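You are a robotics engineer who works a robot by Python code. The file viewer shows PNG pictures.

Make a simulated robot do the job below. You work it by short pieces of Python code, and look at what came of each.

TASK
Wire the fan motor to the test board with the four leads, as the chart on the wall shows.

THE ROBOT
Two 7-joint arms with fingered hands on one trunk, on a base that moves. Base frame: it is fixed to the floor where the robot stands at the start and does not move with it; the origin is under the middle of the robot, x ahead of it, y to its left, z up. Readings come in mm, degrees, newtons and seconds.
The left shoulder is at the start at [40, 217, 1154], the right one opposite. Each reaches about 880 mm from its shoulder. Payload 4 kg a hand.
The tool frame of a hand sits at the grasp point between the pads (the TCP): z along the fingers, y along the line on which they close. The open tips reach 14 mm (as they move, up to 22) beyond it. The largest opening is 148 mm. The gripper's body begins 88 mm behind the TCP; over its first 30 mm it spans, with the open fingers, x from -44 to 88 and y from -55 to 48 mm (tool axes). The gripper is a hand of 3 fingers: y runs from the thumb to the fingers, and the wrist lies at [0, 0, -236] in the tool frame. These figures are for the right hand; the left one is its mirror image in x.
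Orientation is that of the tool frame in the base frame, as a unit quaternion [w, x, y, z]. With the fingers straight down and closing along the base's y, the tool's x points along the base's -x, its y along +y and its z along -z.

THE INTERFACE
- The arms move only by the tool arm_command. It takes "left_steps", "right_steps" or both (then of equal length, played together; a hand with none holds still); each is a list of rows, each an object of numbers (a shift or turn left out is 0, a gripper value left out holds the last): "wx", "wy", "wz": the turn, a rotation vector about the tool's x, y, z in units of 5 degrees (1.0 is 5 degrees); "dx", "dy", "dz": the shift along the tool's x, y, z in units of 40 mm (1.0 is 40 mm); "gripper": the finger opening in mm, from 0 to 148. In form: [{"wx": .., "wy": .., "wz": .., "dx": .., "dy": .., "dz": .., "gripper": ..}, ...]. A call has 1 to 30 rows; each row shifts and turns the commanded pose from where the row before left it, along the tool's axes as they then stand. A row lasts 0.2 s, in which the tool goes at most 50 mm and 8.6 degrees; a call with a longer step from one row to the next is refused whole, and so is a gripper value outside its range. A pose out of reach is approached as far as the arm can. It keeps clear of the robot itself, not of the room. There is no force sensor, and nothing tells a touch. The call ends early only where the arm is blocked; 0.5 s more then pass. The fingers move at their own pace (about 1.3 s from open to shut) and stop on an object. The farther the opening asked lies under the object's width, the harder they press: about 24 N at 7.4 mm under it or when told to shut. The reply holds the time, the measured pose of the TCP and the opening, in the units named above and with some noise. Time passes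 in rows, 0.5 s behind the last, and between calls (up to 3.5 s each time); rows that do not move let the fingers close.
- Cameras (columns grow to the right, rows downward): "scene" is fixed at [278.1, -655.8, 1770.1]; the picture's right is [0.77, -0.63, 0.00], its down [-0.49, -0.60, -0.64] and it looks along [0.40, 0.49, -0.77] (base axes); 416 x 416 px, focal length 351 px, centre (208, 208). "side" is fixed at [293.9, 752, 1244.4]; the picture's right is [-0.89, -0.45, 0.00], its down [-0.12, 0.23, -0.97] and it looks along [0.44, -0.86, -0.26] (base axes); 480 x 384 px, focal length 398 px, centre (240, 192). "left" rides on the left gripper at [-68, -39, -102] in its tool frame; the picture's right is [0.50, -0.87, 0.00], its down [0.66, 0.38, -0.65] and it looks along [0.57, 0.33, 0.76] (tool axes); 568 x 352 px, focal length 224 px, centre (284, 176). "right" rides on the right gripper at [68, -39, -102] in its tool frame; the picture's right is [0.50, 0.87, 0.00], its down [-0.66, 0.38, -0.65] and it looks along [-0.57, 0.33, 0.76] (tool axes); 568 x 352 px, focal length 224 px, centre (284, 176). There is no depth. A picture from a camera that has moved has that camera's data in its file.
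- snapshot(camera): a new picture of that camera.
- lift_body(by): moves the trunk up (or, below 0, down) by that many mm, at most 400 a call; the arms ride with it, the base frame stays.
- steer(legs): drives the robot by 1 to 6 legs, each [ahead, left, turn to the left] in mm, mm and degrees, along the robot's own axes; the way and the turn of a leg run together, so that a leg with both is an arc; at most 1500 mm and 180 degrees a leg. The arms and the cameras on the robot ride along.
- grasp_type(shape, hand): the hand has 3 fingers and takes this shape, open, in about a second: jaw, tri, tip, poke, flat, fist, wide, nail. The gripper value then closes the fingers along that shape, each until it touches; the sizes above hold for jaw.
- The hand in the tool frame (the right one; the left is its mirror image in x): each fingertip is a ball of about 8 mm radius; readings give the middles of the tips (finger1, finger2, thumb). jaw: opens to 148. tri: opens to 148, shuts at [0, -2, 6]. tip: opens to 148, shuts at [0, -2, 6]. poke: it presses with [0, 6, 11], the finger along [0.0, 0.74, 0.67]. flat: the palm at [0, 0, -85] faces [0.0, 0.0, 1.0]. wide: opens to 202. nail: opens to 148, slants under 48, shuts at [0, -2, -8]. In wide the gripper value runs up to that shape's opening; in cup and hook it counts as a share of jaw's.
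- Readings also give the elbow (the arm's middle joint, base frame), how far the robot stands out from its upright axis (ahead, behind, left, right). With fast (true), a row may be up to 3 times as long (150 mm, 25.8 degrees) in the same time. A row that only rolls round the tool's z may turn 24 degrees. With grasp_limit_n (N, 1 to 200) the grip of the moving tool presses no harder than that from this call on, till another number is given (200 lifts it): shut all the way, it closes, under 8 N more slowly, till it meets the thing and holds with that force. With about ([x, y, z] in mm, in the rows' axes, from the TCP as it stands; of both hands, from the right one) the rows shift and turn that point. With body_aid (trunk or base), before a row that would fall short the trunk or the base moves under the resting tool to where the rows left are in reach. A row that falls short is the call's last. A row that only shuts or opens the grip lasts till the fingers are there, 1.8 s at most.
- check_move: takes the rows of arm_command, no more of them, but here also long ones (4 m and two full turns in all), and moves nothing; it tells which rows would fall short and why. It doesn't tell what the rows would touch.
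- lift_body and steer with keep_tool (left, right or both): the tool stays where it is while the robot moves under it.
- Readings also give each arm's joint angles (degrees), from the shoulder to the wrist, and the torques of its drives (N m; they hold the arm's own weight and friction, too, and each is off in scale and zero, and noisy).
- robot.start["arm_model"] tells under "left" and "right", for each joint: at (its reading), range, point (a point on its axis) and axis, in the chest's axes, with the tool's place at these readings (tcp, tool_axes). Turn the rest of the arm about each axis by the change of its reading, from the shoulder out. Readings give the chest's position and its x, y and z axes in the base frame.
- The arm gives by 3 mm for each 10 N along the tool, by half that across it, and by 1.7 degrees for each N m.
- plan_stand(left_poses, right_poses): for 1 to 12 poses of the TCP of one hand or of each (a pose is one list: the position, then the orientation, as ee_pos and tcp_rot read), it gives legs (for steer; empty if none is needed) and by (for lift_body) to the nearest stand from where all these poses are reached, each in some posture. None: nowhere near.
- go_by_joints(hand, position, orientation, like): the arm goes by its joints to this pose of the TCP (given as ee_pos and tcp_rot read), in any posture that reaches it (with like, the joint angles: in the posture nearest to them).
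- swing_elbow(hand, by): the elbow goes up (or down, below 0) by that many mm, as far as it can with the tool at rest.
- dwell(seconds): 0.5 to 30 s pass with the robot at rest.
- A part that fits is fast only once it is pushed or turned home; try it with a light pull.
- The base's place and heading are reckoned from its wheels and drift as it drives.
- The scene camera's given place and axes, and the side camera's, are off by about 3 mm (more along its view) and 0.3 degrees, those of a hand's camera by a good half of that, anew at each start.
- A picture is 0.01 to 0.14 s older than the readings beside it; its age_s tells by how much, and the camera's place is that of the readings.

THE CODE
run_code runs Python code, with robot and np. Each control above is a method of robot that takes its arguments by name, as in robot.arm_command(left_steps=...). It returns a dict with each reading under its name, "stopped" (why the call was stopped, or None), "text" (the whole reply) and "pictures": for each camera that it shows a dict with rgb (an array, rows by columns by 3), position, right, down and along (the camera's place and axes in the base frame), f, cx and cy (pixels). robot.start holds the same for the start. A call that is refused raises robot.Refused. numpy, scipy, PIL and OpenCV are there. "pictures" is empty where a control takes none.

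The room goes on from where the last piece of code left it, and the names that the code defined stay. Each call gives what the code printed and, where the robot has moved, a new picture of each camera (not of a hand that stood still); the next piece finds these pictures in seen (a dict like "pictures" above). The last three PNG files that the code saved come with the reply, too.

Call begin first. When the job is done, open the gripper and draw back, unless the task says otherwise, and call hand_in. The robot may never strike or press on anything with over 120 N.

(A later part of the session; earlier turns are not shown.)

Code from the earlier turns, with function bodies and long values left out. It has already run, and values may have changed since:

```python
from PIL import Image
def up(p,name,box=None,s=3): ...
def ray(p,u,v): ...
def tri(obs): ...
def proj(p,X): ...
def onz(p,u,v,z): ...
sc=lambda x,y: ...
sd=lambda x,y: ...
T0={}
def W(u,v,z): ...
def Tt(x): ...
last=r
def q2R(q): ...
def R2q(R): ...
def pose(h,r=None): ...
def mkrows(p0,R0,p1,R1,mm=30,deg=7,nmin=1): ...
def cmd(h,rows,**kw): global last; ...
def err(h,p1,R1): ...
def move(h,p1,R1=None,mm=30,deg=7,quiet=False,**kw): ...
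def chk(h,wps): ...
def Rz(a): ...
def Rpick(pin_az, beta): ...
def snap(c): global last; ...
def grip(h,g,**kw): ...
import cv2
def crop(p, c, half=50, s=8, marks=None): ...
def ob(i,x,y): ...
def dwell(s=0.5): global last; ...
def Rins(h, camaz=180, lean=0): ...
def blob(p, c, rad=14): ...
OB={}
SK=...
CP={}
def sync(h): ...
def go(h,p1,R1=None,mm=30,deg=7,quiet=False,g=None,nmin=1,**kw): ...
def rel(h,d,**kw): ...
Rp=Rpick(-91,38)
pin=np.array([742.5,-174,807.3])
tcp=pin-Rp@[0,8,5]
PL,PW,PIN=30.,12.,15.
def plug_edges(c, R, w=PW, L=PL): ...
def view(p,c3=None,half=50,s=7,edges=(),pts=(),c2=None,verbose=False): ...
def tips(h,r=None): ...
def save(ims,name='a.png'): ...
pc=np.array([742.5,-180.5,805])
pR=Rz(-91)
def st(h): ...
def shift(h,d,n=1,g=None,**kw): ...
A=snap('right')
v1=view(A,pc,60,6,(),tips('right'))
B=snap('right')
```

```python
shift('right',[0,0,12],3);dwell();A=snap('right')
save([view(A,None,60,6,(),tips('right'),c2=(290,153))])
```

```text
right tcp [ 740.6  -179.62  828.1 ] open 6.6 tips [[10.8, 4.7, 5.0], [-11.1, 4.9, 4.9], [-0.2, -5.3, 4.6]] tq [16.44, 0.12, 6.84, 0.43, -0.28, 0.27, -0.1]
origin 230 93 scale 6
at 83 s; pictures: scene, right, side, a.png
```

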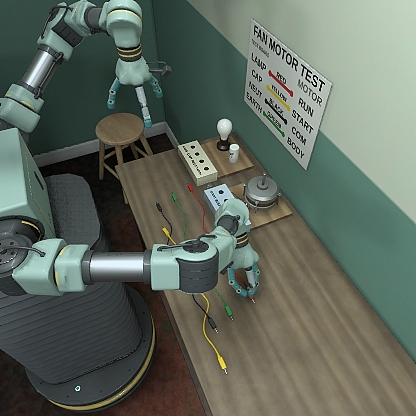

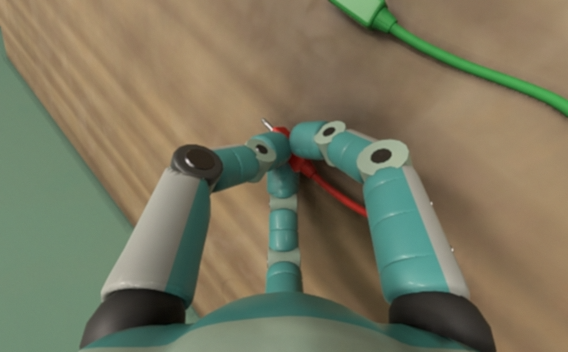

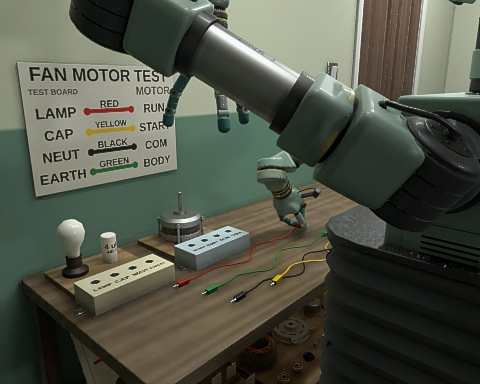

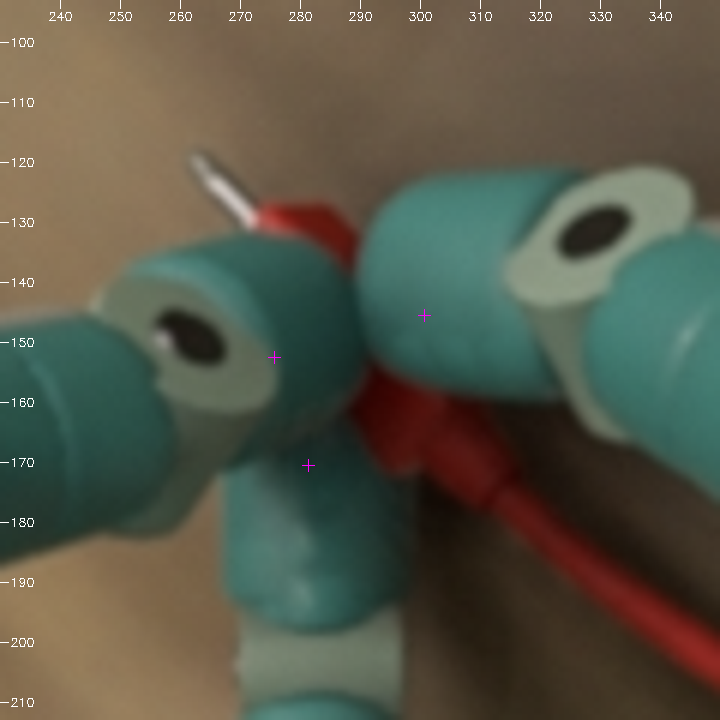

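```python
last=robot.grasp_type(shape='tip',hand='left')
chk('left',[([680,380,1080],Rins('left',290)),([720,400,1000],Rins('left',180)),([790,400,900],Rins('left',180)),([822,260,920],Rins('left',195))])
chk('left',[([680,380,1080],Rins('left',30)),([720,400,1000],Rins('left',130)),([790,400,900],Rins('left',180)),([822,260,920],Rins('left',195))])
print(last['text'])
```

```text
left hand would fall short: row 5, 6, 7, 8 (row 5: joint 7 at its end (1 is at the shoulder); short by 20.0 mm and 24.0 degrees; another posture of the arm reaches the last pose; with body_aid the robot looks for a place from which the rows are in reach)
left fingertips at the last pose, as now bent (base frame): [[819.0, -47.0, 916.0], [943.0, 22.0, 916.0], [821.0, 95.0, 915.0]]
every row is in reach
left fingertips at the last pose, as now bent (base frame): [[819.0, -47.0, 916.0], [943.0, 22.0, 916.0], [821.0, 95.0, 915.0]]
time_s: 84.0
left_ee_pos: [670.1, 132.1, 1182.2]
left_tcp_rot: [-0.002, 0.141, 0.99, 0.0]
left_opening: 148.1
left_shape: tip
left_fingertips: [[-70.6, 40.5, 5.8], [70.6, 40.6, 5.7], [0.1, -81.6, 5.9]]
left_joint angles: [125.8, 35.3, -90.0, 99.8, -105.3, 131.8, -69.3]
left_joint torques: [14.35, -2.4, 5.95, -1.3, 0.04, 0.22, -0.01]
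left_elbow: [615.1, 395.2, 1335.9]
right_ee_pos: [662.6, -376.7, 828.2]
right_tcp_rot: [-0.047, 0.141, 0.935, -0.323]
right_opening: 7.2
right_shape: tip
right_fingertips: [[10.8, 4.7, 5.0], [-11.2, 4.6, 6.0], [-0.2, -5.3, 4.6]]
right_joint angles: [91.1, 26.8, -118.6, 80.7, -144.4, 115.4, 109.7]
right_joint torques: [16.1, -0.51, 6.99, 0.33, -0.34, 0.19, -0.08]
right_elbow: [481.1, -355.1, 1141.3]
trunk travel left (down, up): [-321.0, 185.0]
robot x, y, heading: [222.5, 89.8, -16.3]
stands out: [615.0, 276.0, 467.0, 438.0]
chest position: [224.9, 90.4, 1149.9]
chest axes: [[0.9603, -0.2789, -0.0048], [0.2789, 0.9603, 0.0], [0.0046, -0.0013, 1.0]]
at 84 s; pictures: scene, side
```

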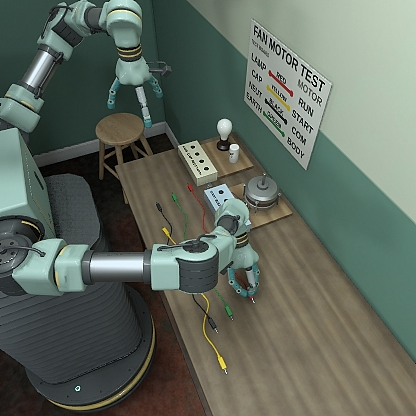

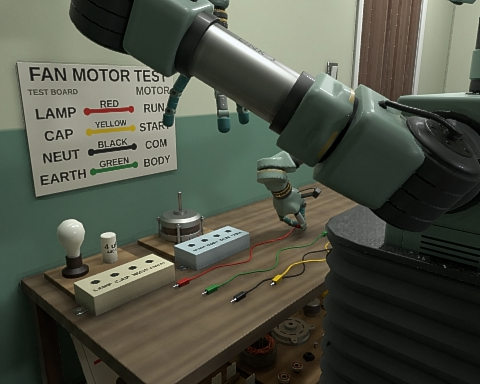

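```python
grip('left',60)
move('left',[680,380,1080],Rins('left',30),deg=8)
move('left',[720,400,1000],Rins('left',130),deg=8)
lv=[]
for pos,az in [([770,390,900],180),([818,435,895],180),([818,345,895],180),([800,380,905],215),([815,400,900],150)]:
    move('left',pos,Rins('left',az));dwell(1);lv.append(snap('left'))
for k in ['LAMP','CAP','NEUT','EARTH']:
    X=Tt(T0[k])+[1,1,-2];o=[]
    for p in lv:
        b=blob(p,proj(p,X),20)
        if b is not None:o.append((p,*b))
    OB[k]=o
    if len(o)>1:print(k,len(o),*tri(o));SK[k]=tri(o)[0]
up(np.vstack([np.hstack([v['rgb'] for v in lv[i:i+2]]) for i in(0,2)]),'a.png',None,1.3)
st('right')
```

```text
left open 59.8 [[-32.9, 18.8, 6.4], [32.9, 18.2, 5.7], [0.5, -38.1, 6.5]]
left at [ 678.25  382.47 1082.3 ] err [ 1.75 -2.47 -2.3 ] [ 0.25  0.05 -0.05]
left at [722.7  399.06 999.5 ] err [-2.7   0.94  0.5 ] [ 0.    0.11 -0.14]
left at [769.27 389.74 899.  ] err [0.73 0.26 1.  ] [-0.08 -0.41  0.11]
left at [817.67 433.58 895.7 ] err [ 0.33  1.42 -0.7 ] [-0.26  0.02  0.33]
left at [818.99 344.8  897.8 ] err [-0.99  0.2  -2.8 ] [ 0.26 -0.02 -0.36]
left at [800.7  381.38 903.  ] err [-0.7  -1.38  2.  ] [-0.15  0.17 -0.29]
left at [815.61 399.38 900.2 ] err [-0.61  0.62 -0.2 ] [ 0.13 -0.1   0.1 ]
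LAMP 5 [815.58 459.86 844.24] [0.3, 0.5, 1.0, 0.8, 0.6]
CAP 5 [819.51 413.75 840.46] [1.6, 1.5, 4.9, 2.1, 1.3]
NEUT 4 [817.14 368.73 843.47] [0.5, 0.9, 0.8, 0.4]
EARTH 3 [817.28 323.48 844.32] [0.2, 0.6, 0.5]
right tcp [ 740.86 -179.44  828.2 ] open 7.2 tips [[10.8, 4.7, 5.0], [-11.0, 4.6, 5.5], [-0.1, -5.9, 4.0]] tq [16.05, -0.39, 7.14, 0.25, -0.3, 0.21, -0.1]
at 106 s; pictures: scene, left, side, a.png
```

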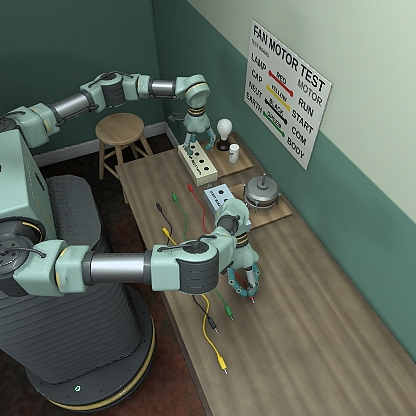

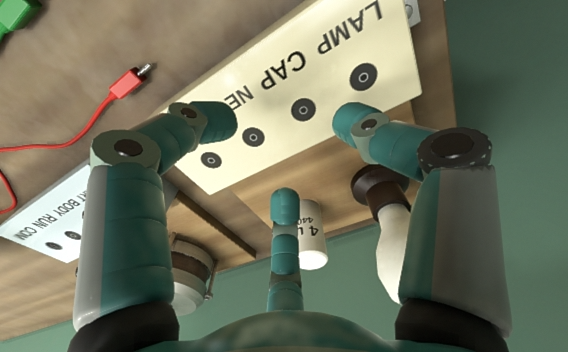

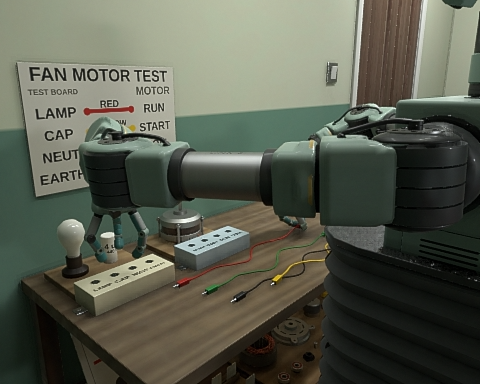

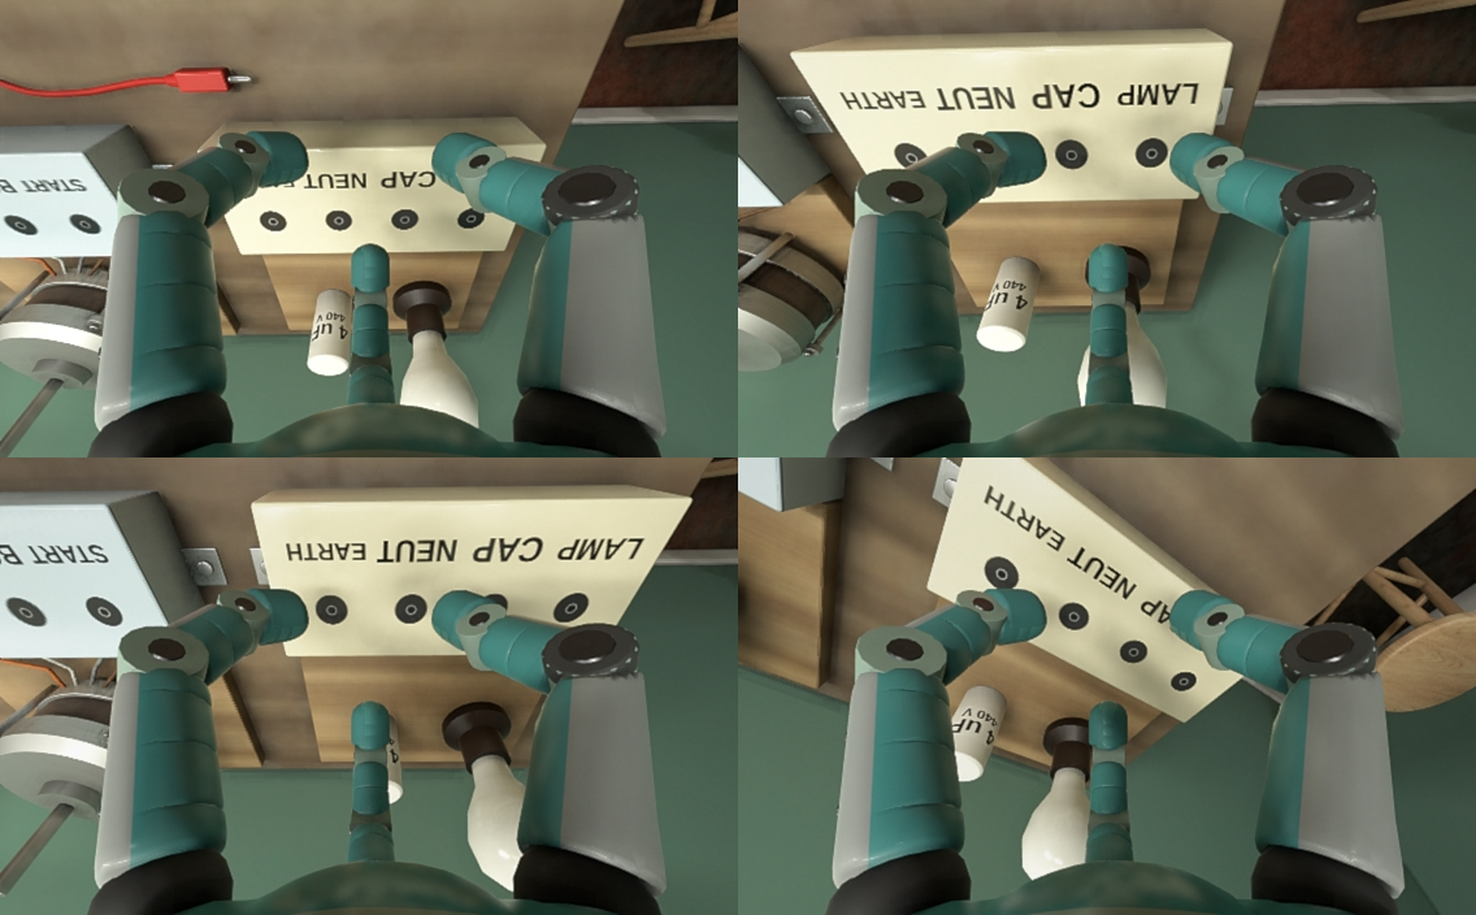

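```python
SK.update({'LAMP':np.array([815.6,459.6,843.8]),'CAP':np.array([816.2,414.3,843.8]),'NEUT':np.array([816.9,369,843.8]),'EARTH':np.array([817.4,323.7,843.8])})
move('left',[800,275,925],Rins('left',200));grip('left',20)
chk('right',[([741,-160,880],Rpick(-91,20)),([745,-100,915],Rpick(-100,-20)),([780,0,915],Rpick(-115,-48)),([820,100,875],Rpick(-115,-48))])
move('right',[741,-160,880],Rpick(-91,20),mm=12,deg=4);st('right')
move('right',[745,-100,915],Rpick(-100,-20),mm=15,deg=5);st('right')
move('right',[780,0,915],Rpick(-115,-48),mm=15,deg=5);st('right')
dwell();A=snap('right');B=snap('left')
up(np.vstack([A['rgb'],B['rgb']]),'a.png',None,2)
```

```text
left at [800.04 274.45 923.9 ] err [-0.04  0.55  1.1 ] [-0.54  0.2  -0.08]
left open 19.0 [[-11.8, 6.9, 5.2], [11.8, 7.1, 5.4], [0.0, -15.7, 5.5]]
every row is in reach
right fingertips at the last pose, as now bent (base frame): [[814.0, -116.0, 876.0], [831.0, -131.0, 876.0], [817.0, -130.0, 868.0]]
right at [ 742.32 -158.42  880.2 ] err [-1.32 -1.58 -0.2 ] [-0.22  0.17  0.02]
right tcp [ 742.32 -158.42  880.2 ] open 7.2 tips [[10.8, 4.7, 5.0], [-11.0, 4.6, 5.5], [-0.1, -5.9, 4.0]] tq [15.18, -0.59, 8.24, 0.18, -0.09, 0.06, -0.16]
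right at [ 745.15 -100.81  915.1 ] err [-0.15  0.81 -0.1 ] [ 0.16 -0.25  0.12]
right tcp [ 745.15 -100.81  915.1 ] open 7.0 tips [[10.8, 4.7, 5.0], [-11.0, 4.6, 5.5], [-0.1, -5.9, 4.0]] tq [14.48, 0.09, 8.9, 1.87, 0.17, 0.06, -0.04]
right at [778.13   0.4  914.  ] err [ 1.87 -0.4   1.  ] [ 0.14  0.35 -0.07]
right tcp [778.13   0.4  914.  ] open 7.0 tips [[10.8, 4.7, 5.0], [-11.0, 4.6, 5.5], [-0.1, -5.9, 4.0]] tq [13.19, 2.47, 9.19, 2.51, 0.45, -0.38, -0.13]
at 116 s; pictures: scene, right, left, side, a.png
```

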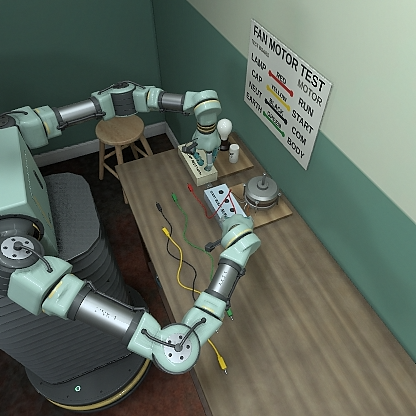

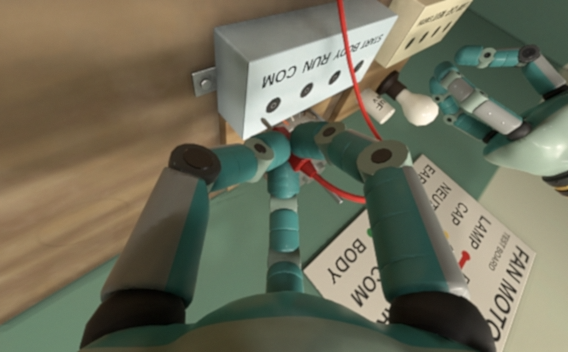

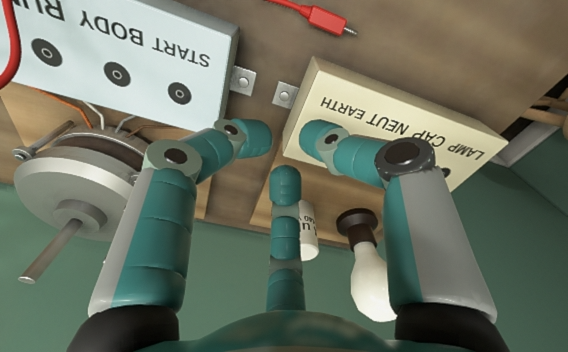

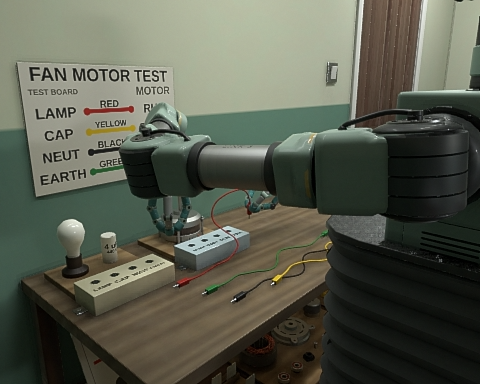

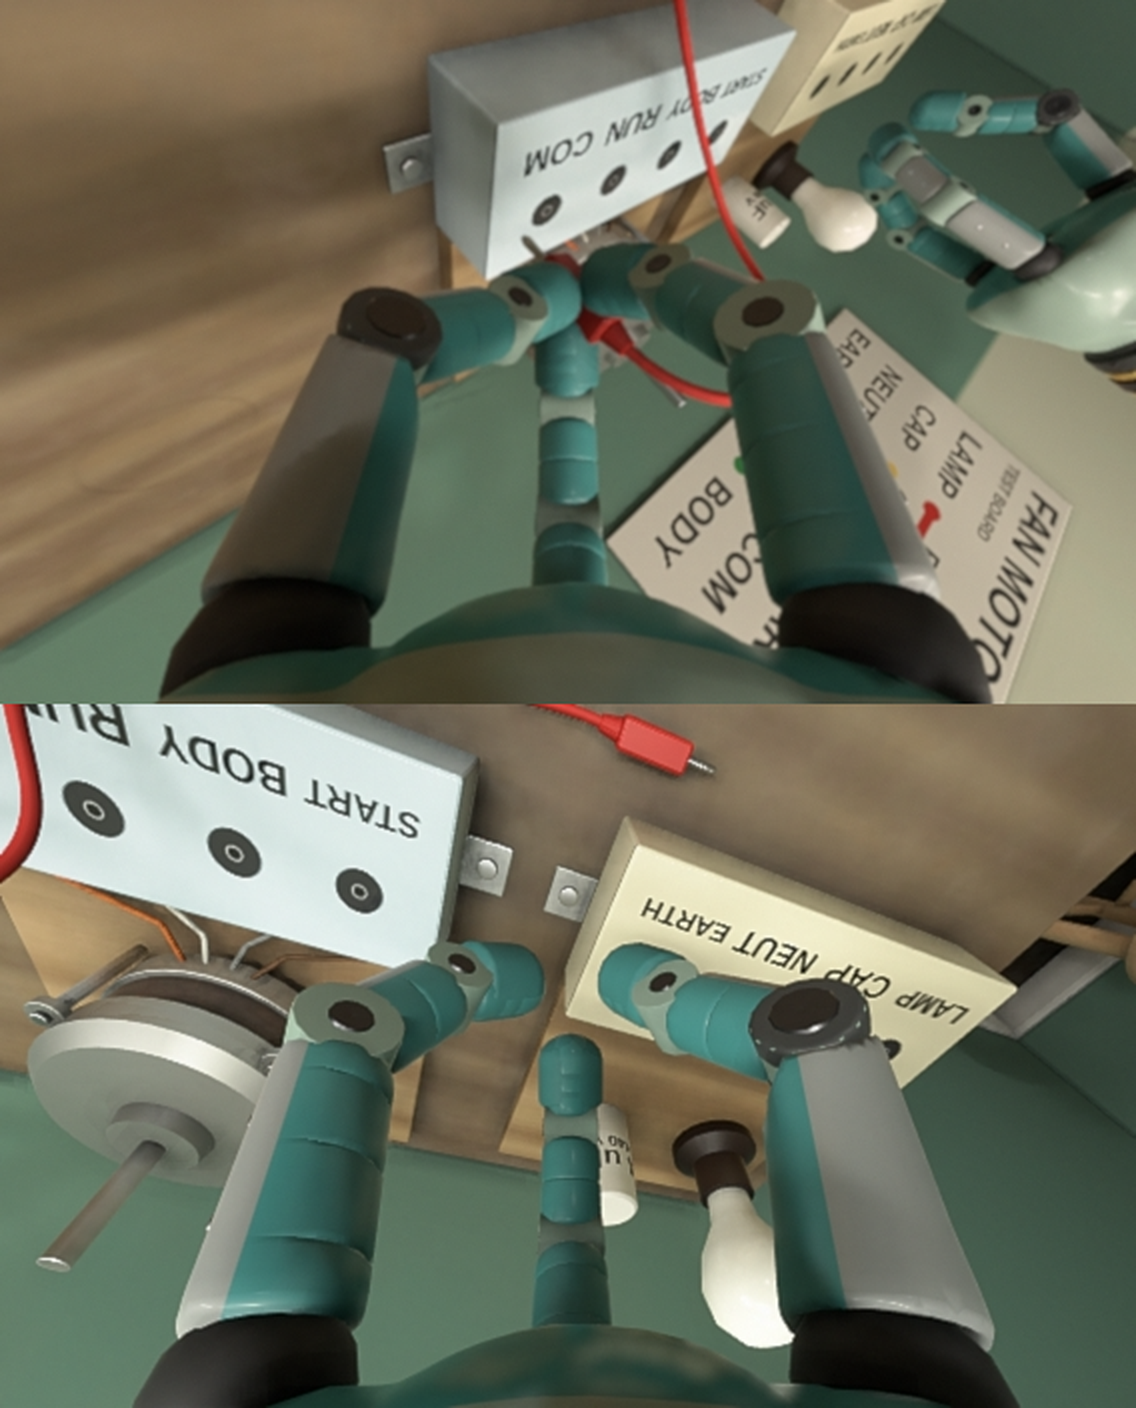

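```python
Rh=Rpick(-115,-48);tipT=np.array([0,-16,31.])
move('right',SK['RUN']+[0,0,30]-Rh@tipT,Rh,mm=15)
move('right',SK['RUN']+[0,0,14]-Rh@tipT,Rh,mm=10)
dwell(1);A=snap('right');B=snap('left')
t,R=pose('right');X=t+R@tipT
save([view(A,SK['RUN']+[0,0,15],45,8,(),[X,SK['RUN']]),view(B,SK['RUN']+[0,0,15],45,8,(),[X,SK['RUN']])])
```

```text
right at [817.25  94.01 906.8 ] err [-1.86 -0.58 -1.17] [-0.06 -0.34  0.36]
right at [814.8   95.28 889.6 ] err [ 0.59 -1.86  0.03] [ 0.06  0.04 -0.26]
origin 217 82 scale 8
origin -11 15 scale 8
at 120 s; pictures: scene, right, side, a.png
```

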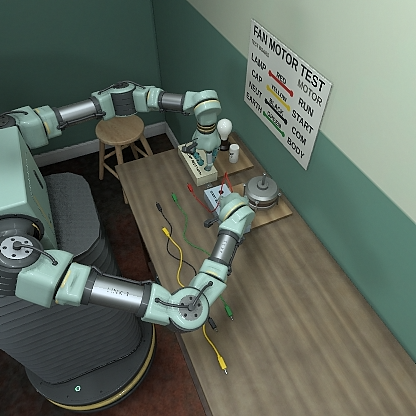

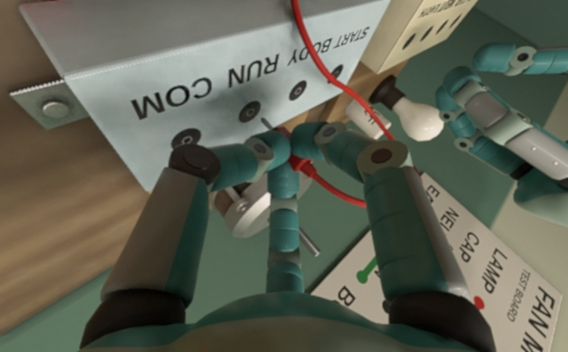

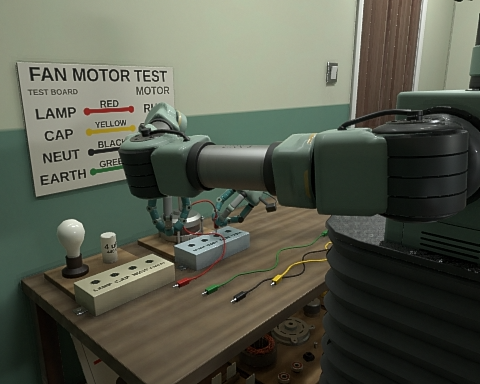

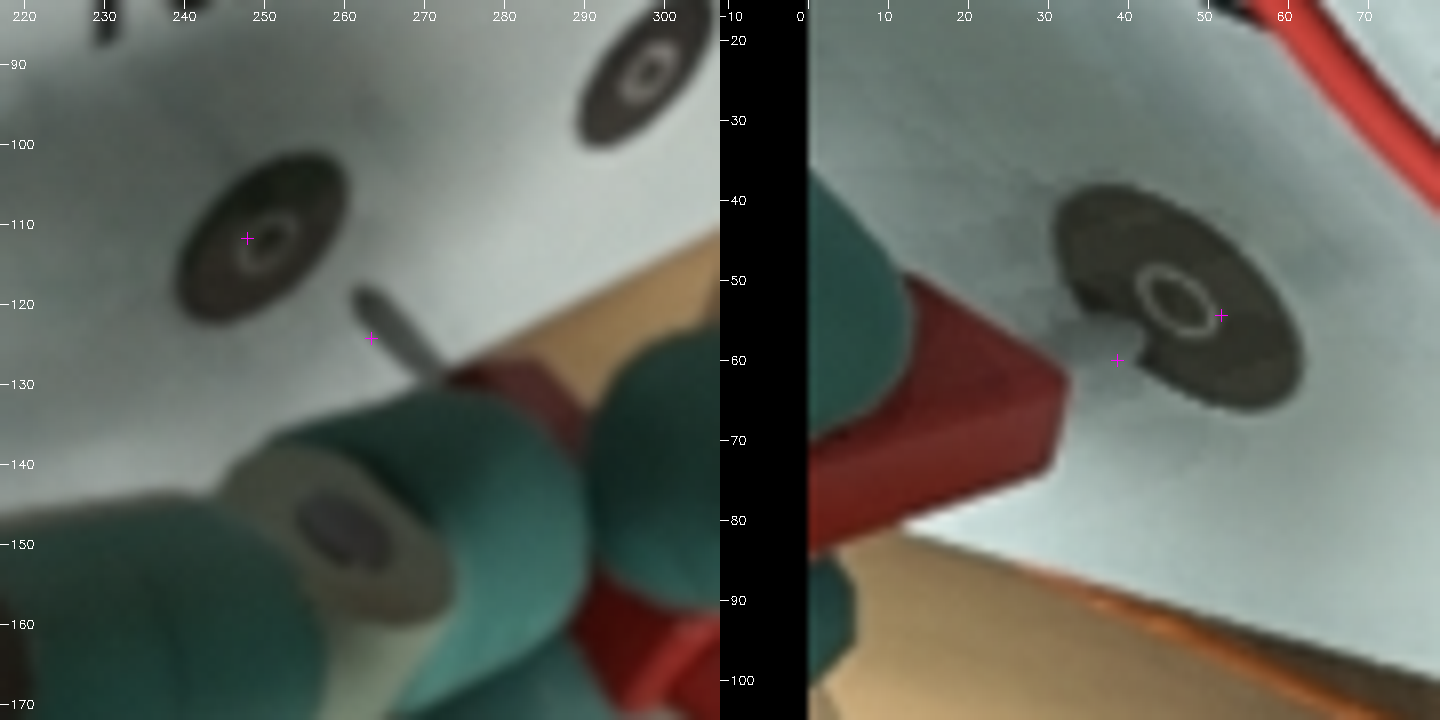

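```python
move('left',[795,258,905],Rins('left',184))
dwell(1);A=snap('right');B=snap('left')
t,R=pose('right');X=t+R@tipT
save([view(A,SK['RUN']+[0,0,18],45,8,(),[X,SK['RUN']]),view(B,SK['RUN']+[0,0,25],45,8,(),[X,SK['RUN']])])
```

```text
left at [795.2  257.25 905.5 ] err [-0.2   0.75 -0.5 ] [ 0.01  0.26 -0.19]
origin 220 85 scale 8
origin 31 103 scale 8
at 122 s; pictures: scene, left, side, a.png
```

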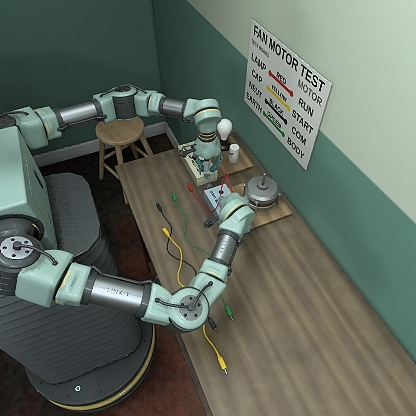

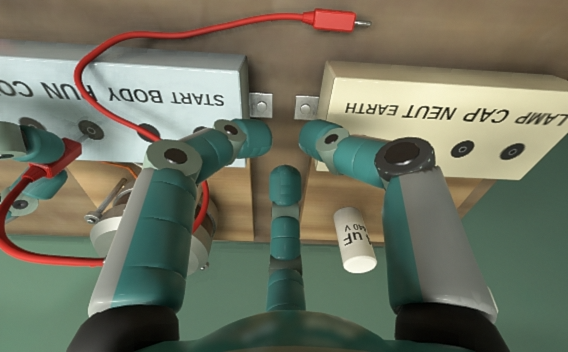

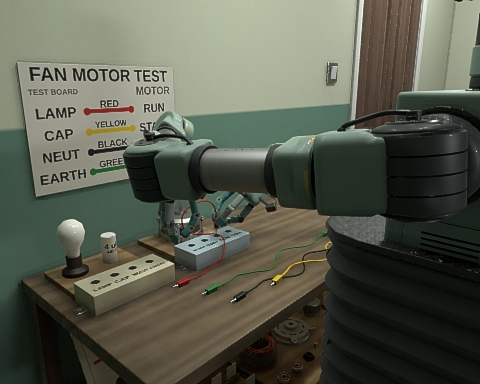

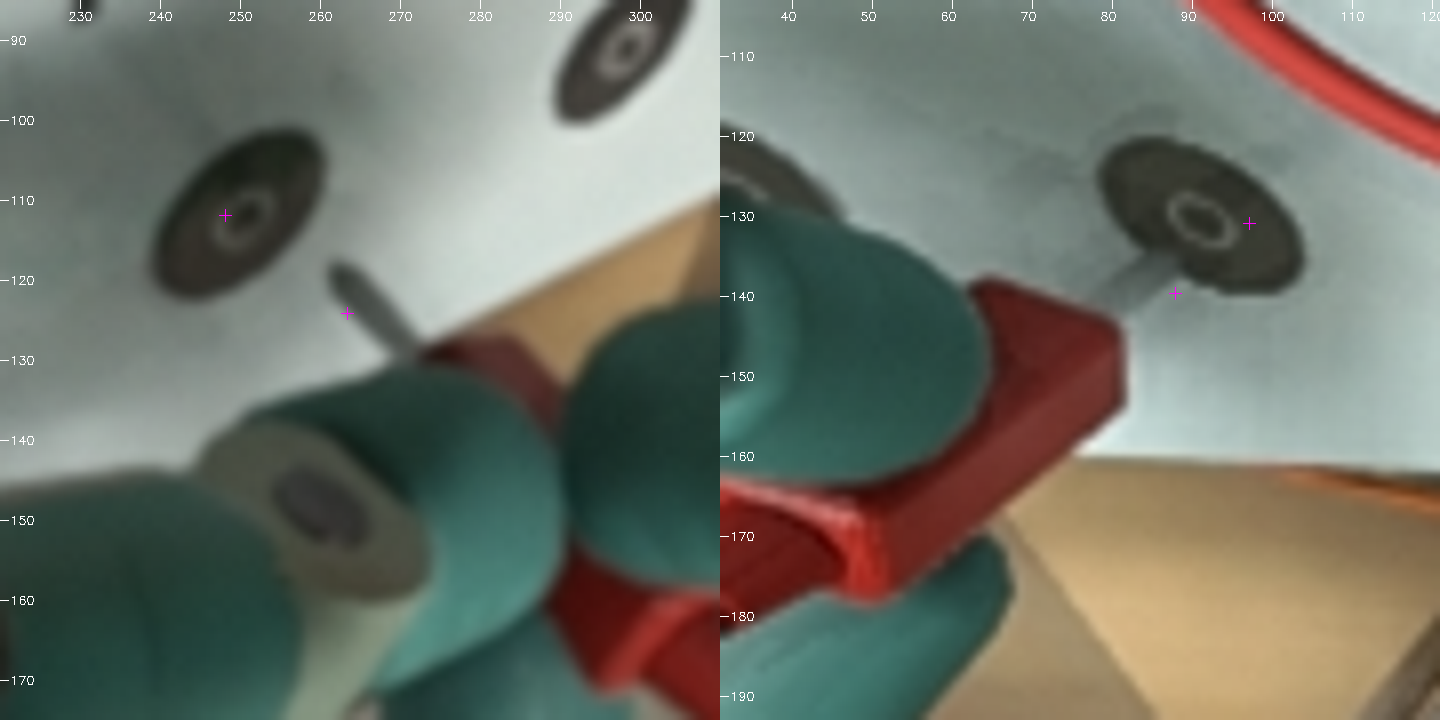

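```python
def anchor(p,uv,X):
    q=dict(p);o,d=ray(p,*uv);e=(X-o)-d*(d@(X-o));q['position']=o+e;return q
def plane_n(p,a,b):
    n=np.cross(ray(p,*a)[1],ray(p,*b)[1]);return n/np.linalg.norm(n)
def axis_from(ls):
    N=np.array([plane_n(*l) for l in ls]);a=np.linalg.svd(N)[2][-1];return a*np.sign(-a[2]),N@a
def px(o,s,x,y,ox=0,oy=0): return (o[0]+(x-ox)/s,o[1]+(y-oy)/s)
a=lambda x,y:px((220,85),8,x,y);b=lambda x,y:px((31,103),8,x,y,720)
A2=anchor(A,a(243,217),SK['RUN']);B2=anchor(B,b(1203,219),SK['RUN'])
print(A2['position']-A['position'],B2['position']-B['position'])
X,e=tri([(A2,*a(332,263)),(B2,*b(1186,257))]);print('tip-socket',X-SK['RUN'],e)
ax,e=axis_from([(A,a(332,263),(314,174)),(B,b(890,595),b(1127,405)),(B,b(890,515),b(1122,335))]);print(ax,e)
t,R=pose('right');print('tool frame tip',R.T@(X-(A2['position']-A['position'])-t),R.T@ax)
side=R[:,0]-ax*(ax@R[:,0]);side/=np.linalg.norm(side);pR=np.c_[ax,side,np.cross(ax,side)];pc=X-ax*30
save([view(A2,SK['RUN']+[0,0,28],45,8,plug_edges(pc,pR),[SK['RUN']]),view(B2,SK['RUN']+[0,0,28],45,8,plug_edges(pc,pR),[SK['RUN']])])
```

```text
[ 0.04 -1.16 -0.97] [ 1.32  2.82 -1.77]
tip-socket [-0.26  3.31  7.77] [0.2, 0.2]
[ 0.01  0.01 -1.  ] [-0. -0.  0.]
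tool frame tip [  0.89 -18.32  36.38] [-0.01 -0.73  0.68]
origin 232 96 scale 8
origin 21 105 scale 8
at 122 s; pictures: a.png
```

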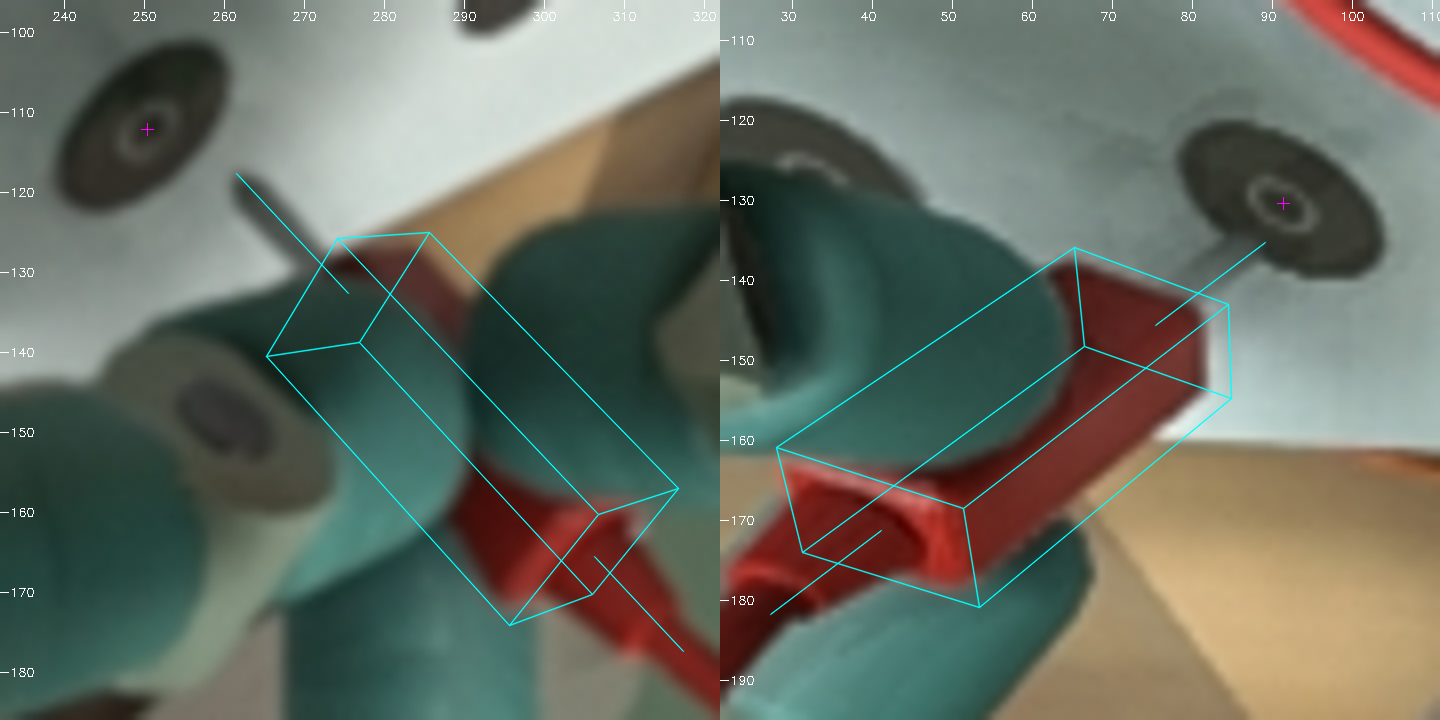

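```python
PL,PW,PIN=28.,11.,16.
def look2(S,h0=6,half=30,s=12,order=('right','left')):
    global A,B,OA,OB_,SS
    dwell(0.7);A=snap(order[0]);B=snap(order[1]);SS=s
    cA=proj(A,S+[0,0,h0]);cB=proj(B,S+[0,0,h0])
    OA=(int(round(cA[0]))-half,int(round(cA[1]))-half);OB_=(int(round(cB[0]))-half,int(round(cB[1]))-half)
    save([view(A,None,half,s,c2=cA),view(B,None,half,s,c2=cB)])
def a(x,y): return px(OA,SS,x,y)
def b(x,y): return px(OB_,SS,x,y,720)
def meas(S,sa,ta,sb,tb):
    global A2,B2
    A2=anchor(A,a(*sa),S);B2=anchor(B,b(*sb),S)
    X,e=tri([(A2,*a(*ta)),(B2,*b(*tb))]);print('tip-socket',X-S,e);return X-S
shift('right',[0.5,-3.3,-4.8],2)
look2(SK['RUN'])
```

```text
right tcp [815.7   91.06 883.6 ] open 7.0 tips [[10.8, 4.7, 5.0], [-11.0, 4.6, 5.5], [-0.1, -5.9, 4.0]] tq [14.94, 1.37, 8.94, 3.1, 0.33, -0.37, -0.12]
origin 234 90 scale 12
origin 63 105 scale 12
at 124 s; pictures: scene, right, side, a.png
```

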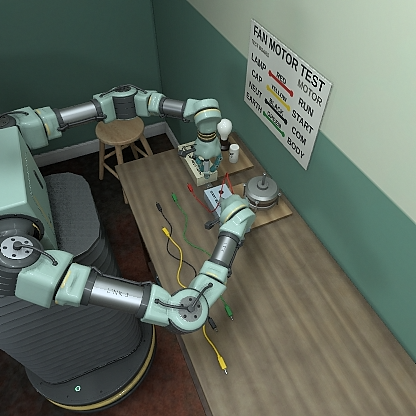

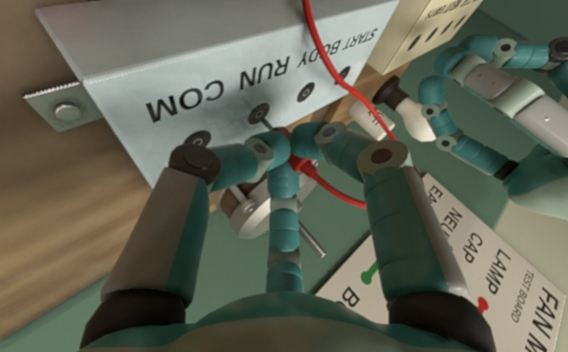

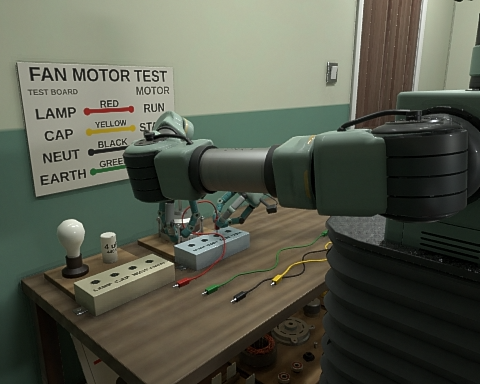

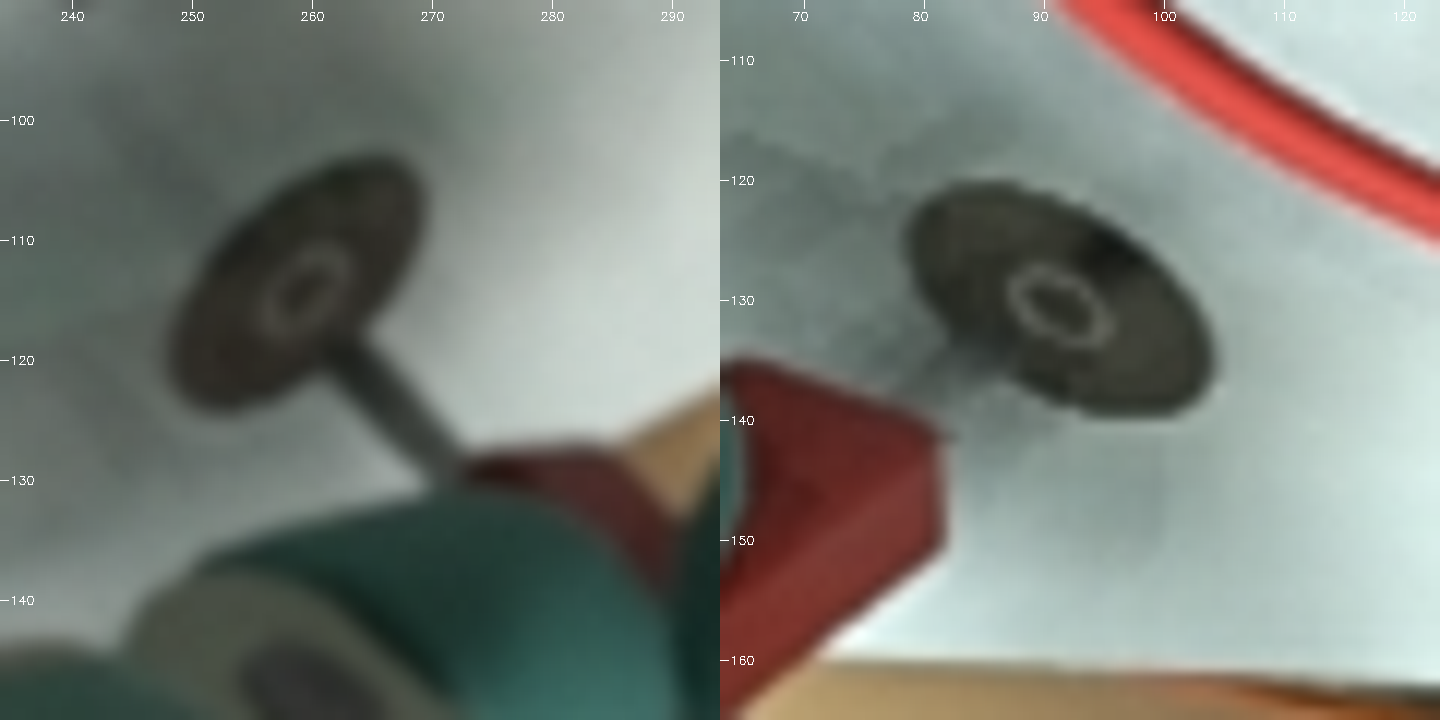

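```python
d=meas(SK['RUN'],(304,290),(330,335),(1060,306),(1028,326))
shift('right',[-d[0],-d[1],-d[2]-2],3)
look2(SK['RUN'])
```

```text
tip-socket [ 0.19 -0.46  2.9 ] [0.3, 0.3]
right tcp [816.03  91.37 880.1 ] open 7.0 tips [[10.8, 4.7, 5.0], [-11.0, 4.6, 5.5], [-0.1, -5.9, 4.0]] tq [14.72, 0.99, 8.39, 3.56, 0.22, -0.36, -0.02]
origin 236 95 scale 12
origin 62 105 scale 12
at 126 s; pictures: scene, right, side, a.png
```

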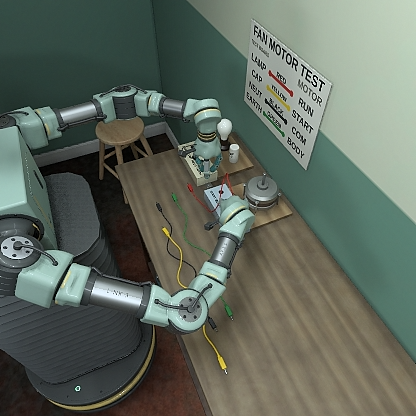

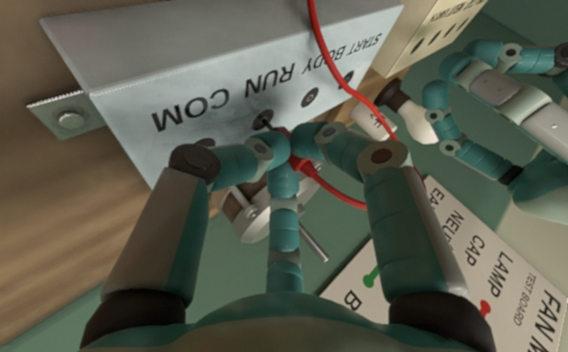

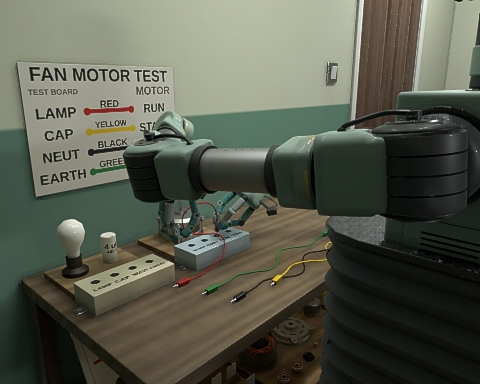

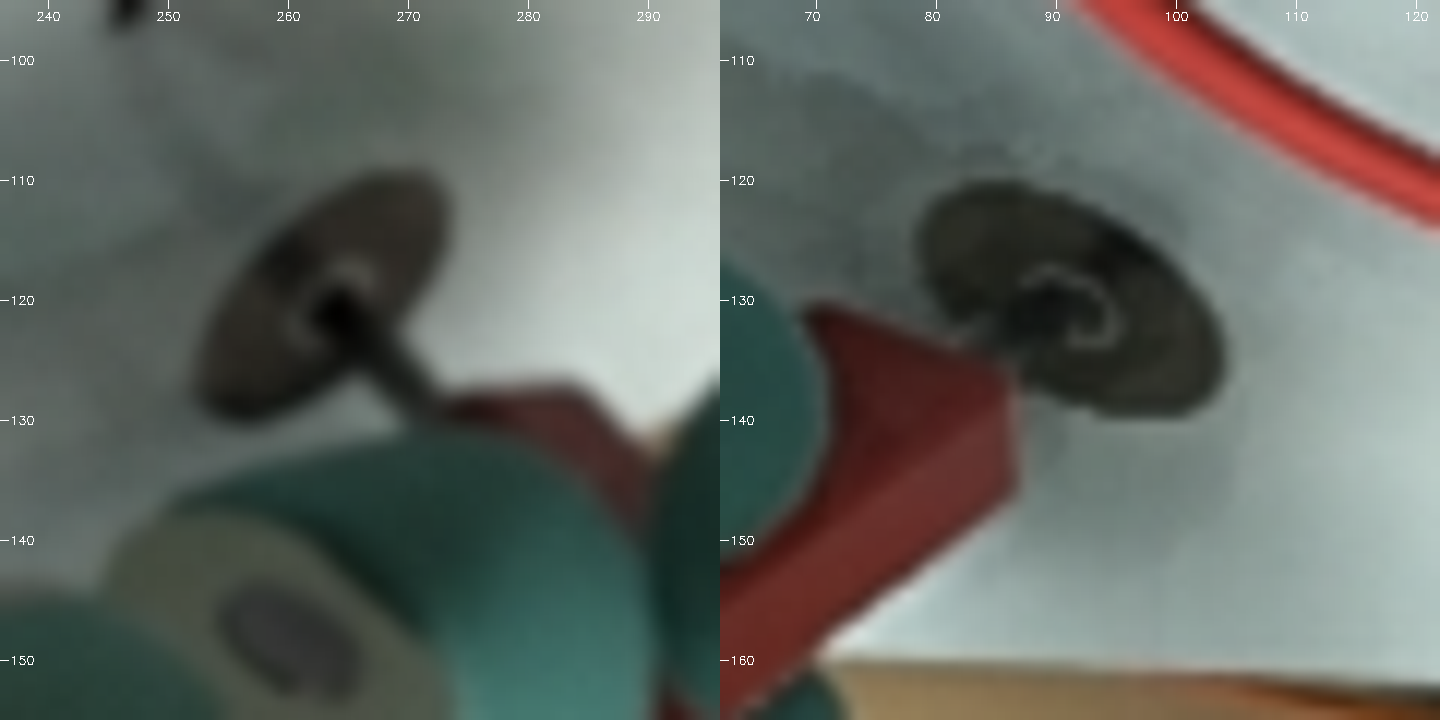

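```python
ims=[]
for i in range(3):
    shift('right',[0,0,-2.5],2);A=snap('right');B=snap('left')
    ims.append(np.vstack([view(A,None,40,6,c2=(283,143)),view(B,None,40,6,c2=(80,140))]))
save(ims)
```

```text
right tcp [815.49  91.42 878.  ] open 7.0 tips [[10.8, 4.7, 5.0], [-11.0, 4.6, 5.5], [-0.1, -5.9, 4.0]] tq [14.63, 1.63, 8.36, 3.4, 0.25, -0.26, -0.04]
origin 243 103 scale 6
origin 40 100 scale 6
right tcp [814.04  91.42 876.6 ] open 7.1 tips [[10.8, 4.7, 5.0], [-11.0, 4.6, 5.5], [-0.1, -5.9, 4.0]] tq [13.48, 1.39, 7.12, 3.22, 0.15, -0.06, -0.02]
origin 243 103 scale 6
origin 40 100 scale 6
right tcp [815.37  90.03 875.  ] open 7.1 tips [[11.4, 7.0, 5.4], [-11.0, 4.6, 5.5], [0.8, -4.4, 4.0]] tq [12.52, 1.44, 6.52, 2.85, -0.01, 0.11, -0.03]
origin 243 103 scale 6
origin 40 100 scale 6
at 128 s; pictures: scene, right, side, a.png
```

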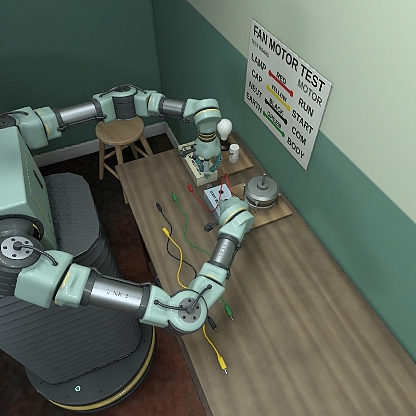

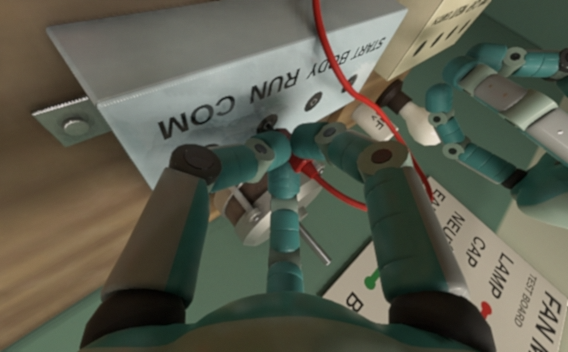

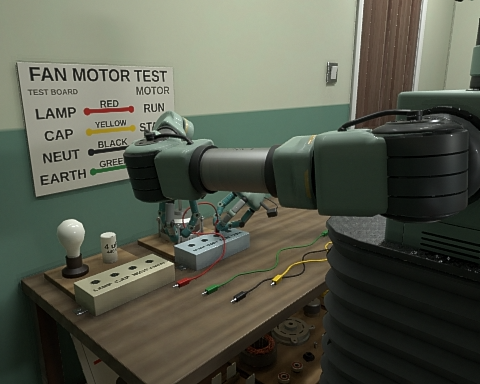

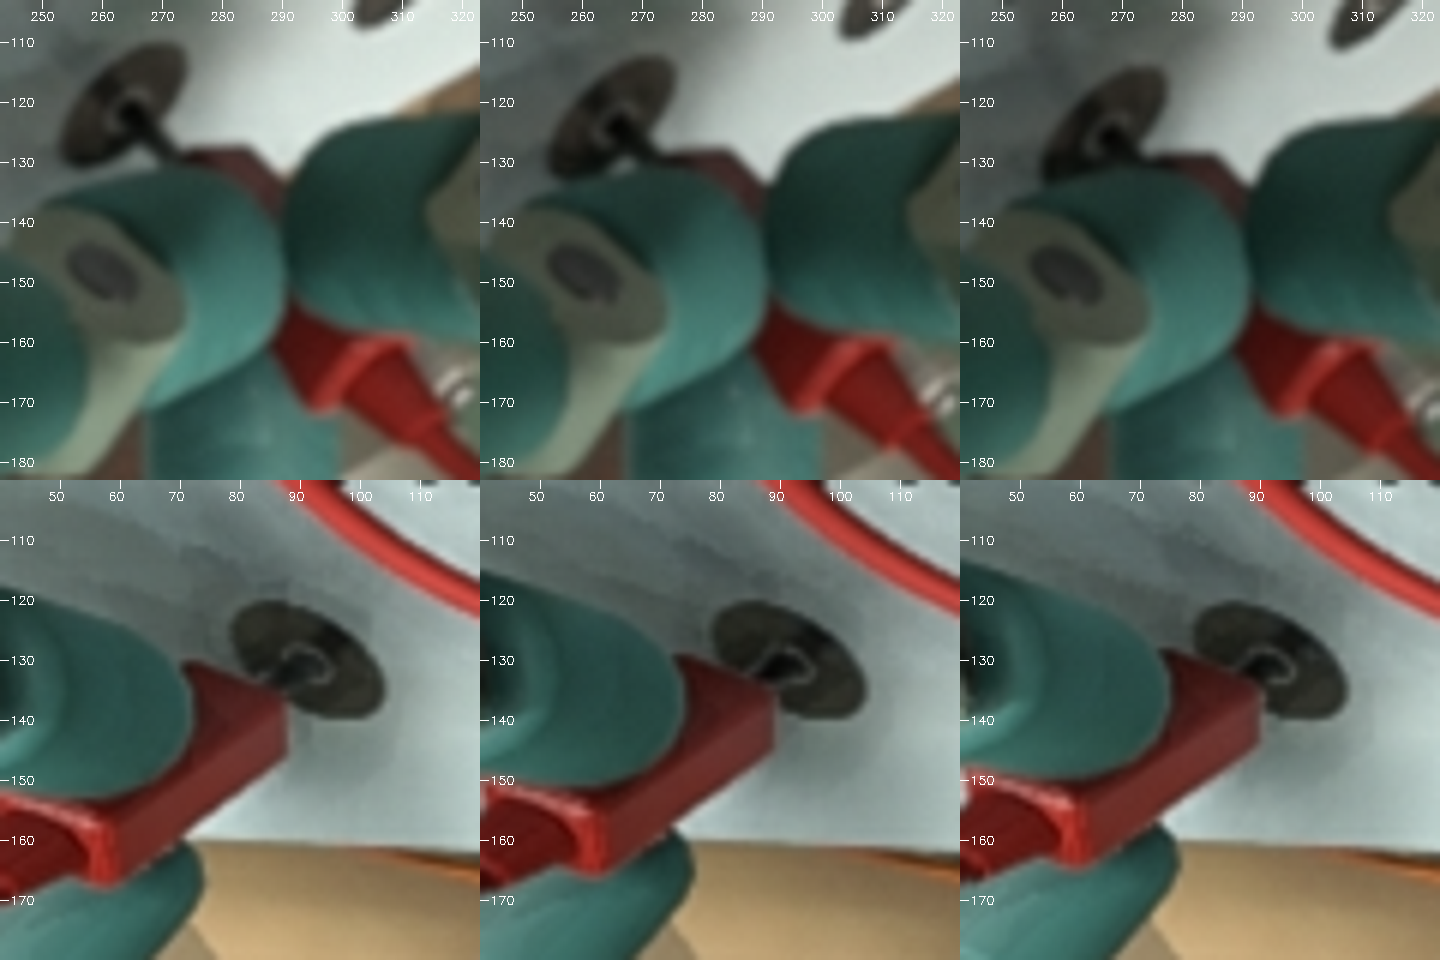

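```python
def pushsteps(h,n,d=2.5,cB=(80,140),cA=(283,143)):
    o='left' if h=='right' else 'right';ims=[]
    for i in range(n):
        shift(h,[0,0,-d],2);A=snap(h);B=snap(o)
        ims.append(np.vstack([view(A,None,40,6,c2=cA),view(B,None,40,6,c2=cB)]))
    save(ims)
pushsteps('right',3)
```

```text
right tcp [814.78  92.46 872.9 ] open 7.1 tips [[11.4, 7.0, 5.4], [-10.9, 6.3, 5.4], [0.8, -4.4, 4.0]] tq [12.17, 1.17, 6.26, 2.66, 0.04, 0.18, -0.1]
origin 243 103 scale 6
origin 40 100 scale 6
right tcp [815.37  90.03 872.2 ] open 7.8 tips [[11.4, 7.0, 5.4], [-10.9, 6.3, 5.4], [0.8, -4.4, 4.0]] tq [11.02, 1.02, 5.15, 2.0, -0.11, 0.38, -0.11]
origin 243 103 scale 6
origin 40 100 scale 6
right tcp [814.97  91.06 869.5 ] open 7.6 tips [[11.4, 6.8, 5.6], [-10.9, 6.3, 5.4], [0.8, -4.4, 4.0]] tq [10.24, 1.09, 4.18, 1.86, -0.2, 0.52, -0.13]
origin 243 103 scale 6
origin 40 100 scale 6
at 130 s; pictures: scene, right, side, a.png
```

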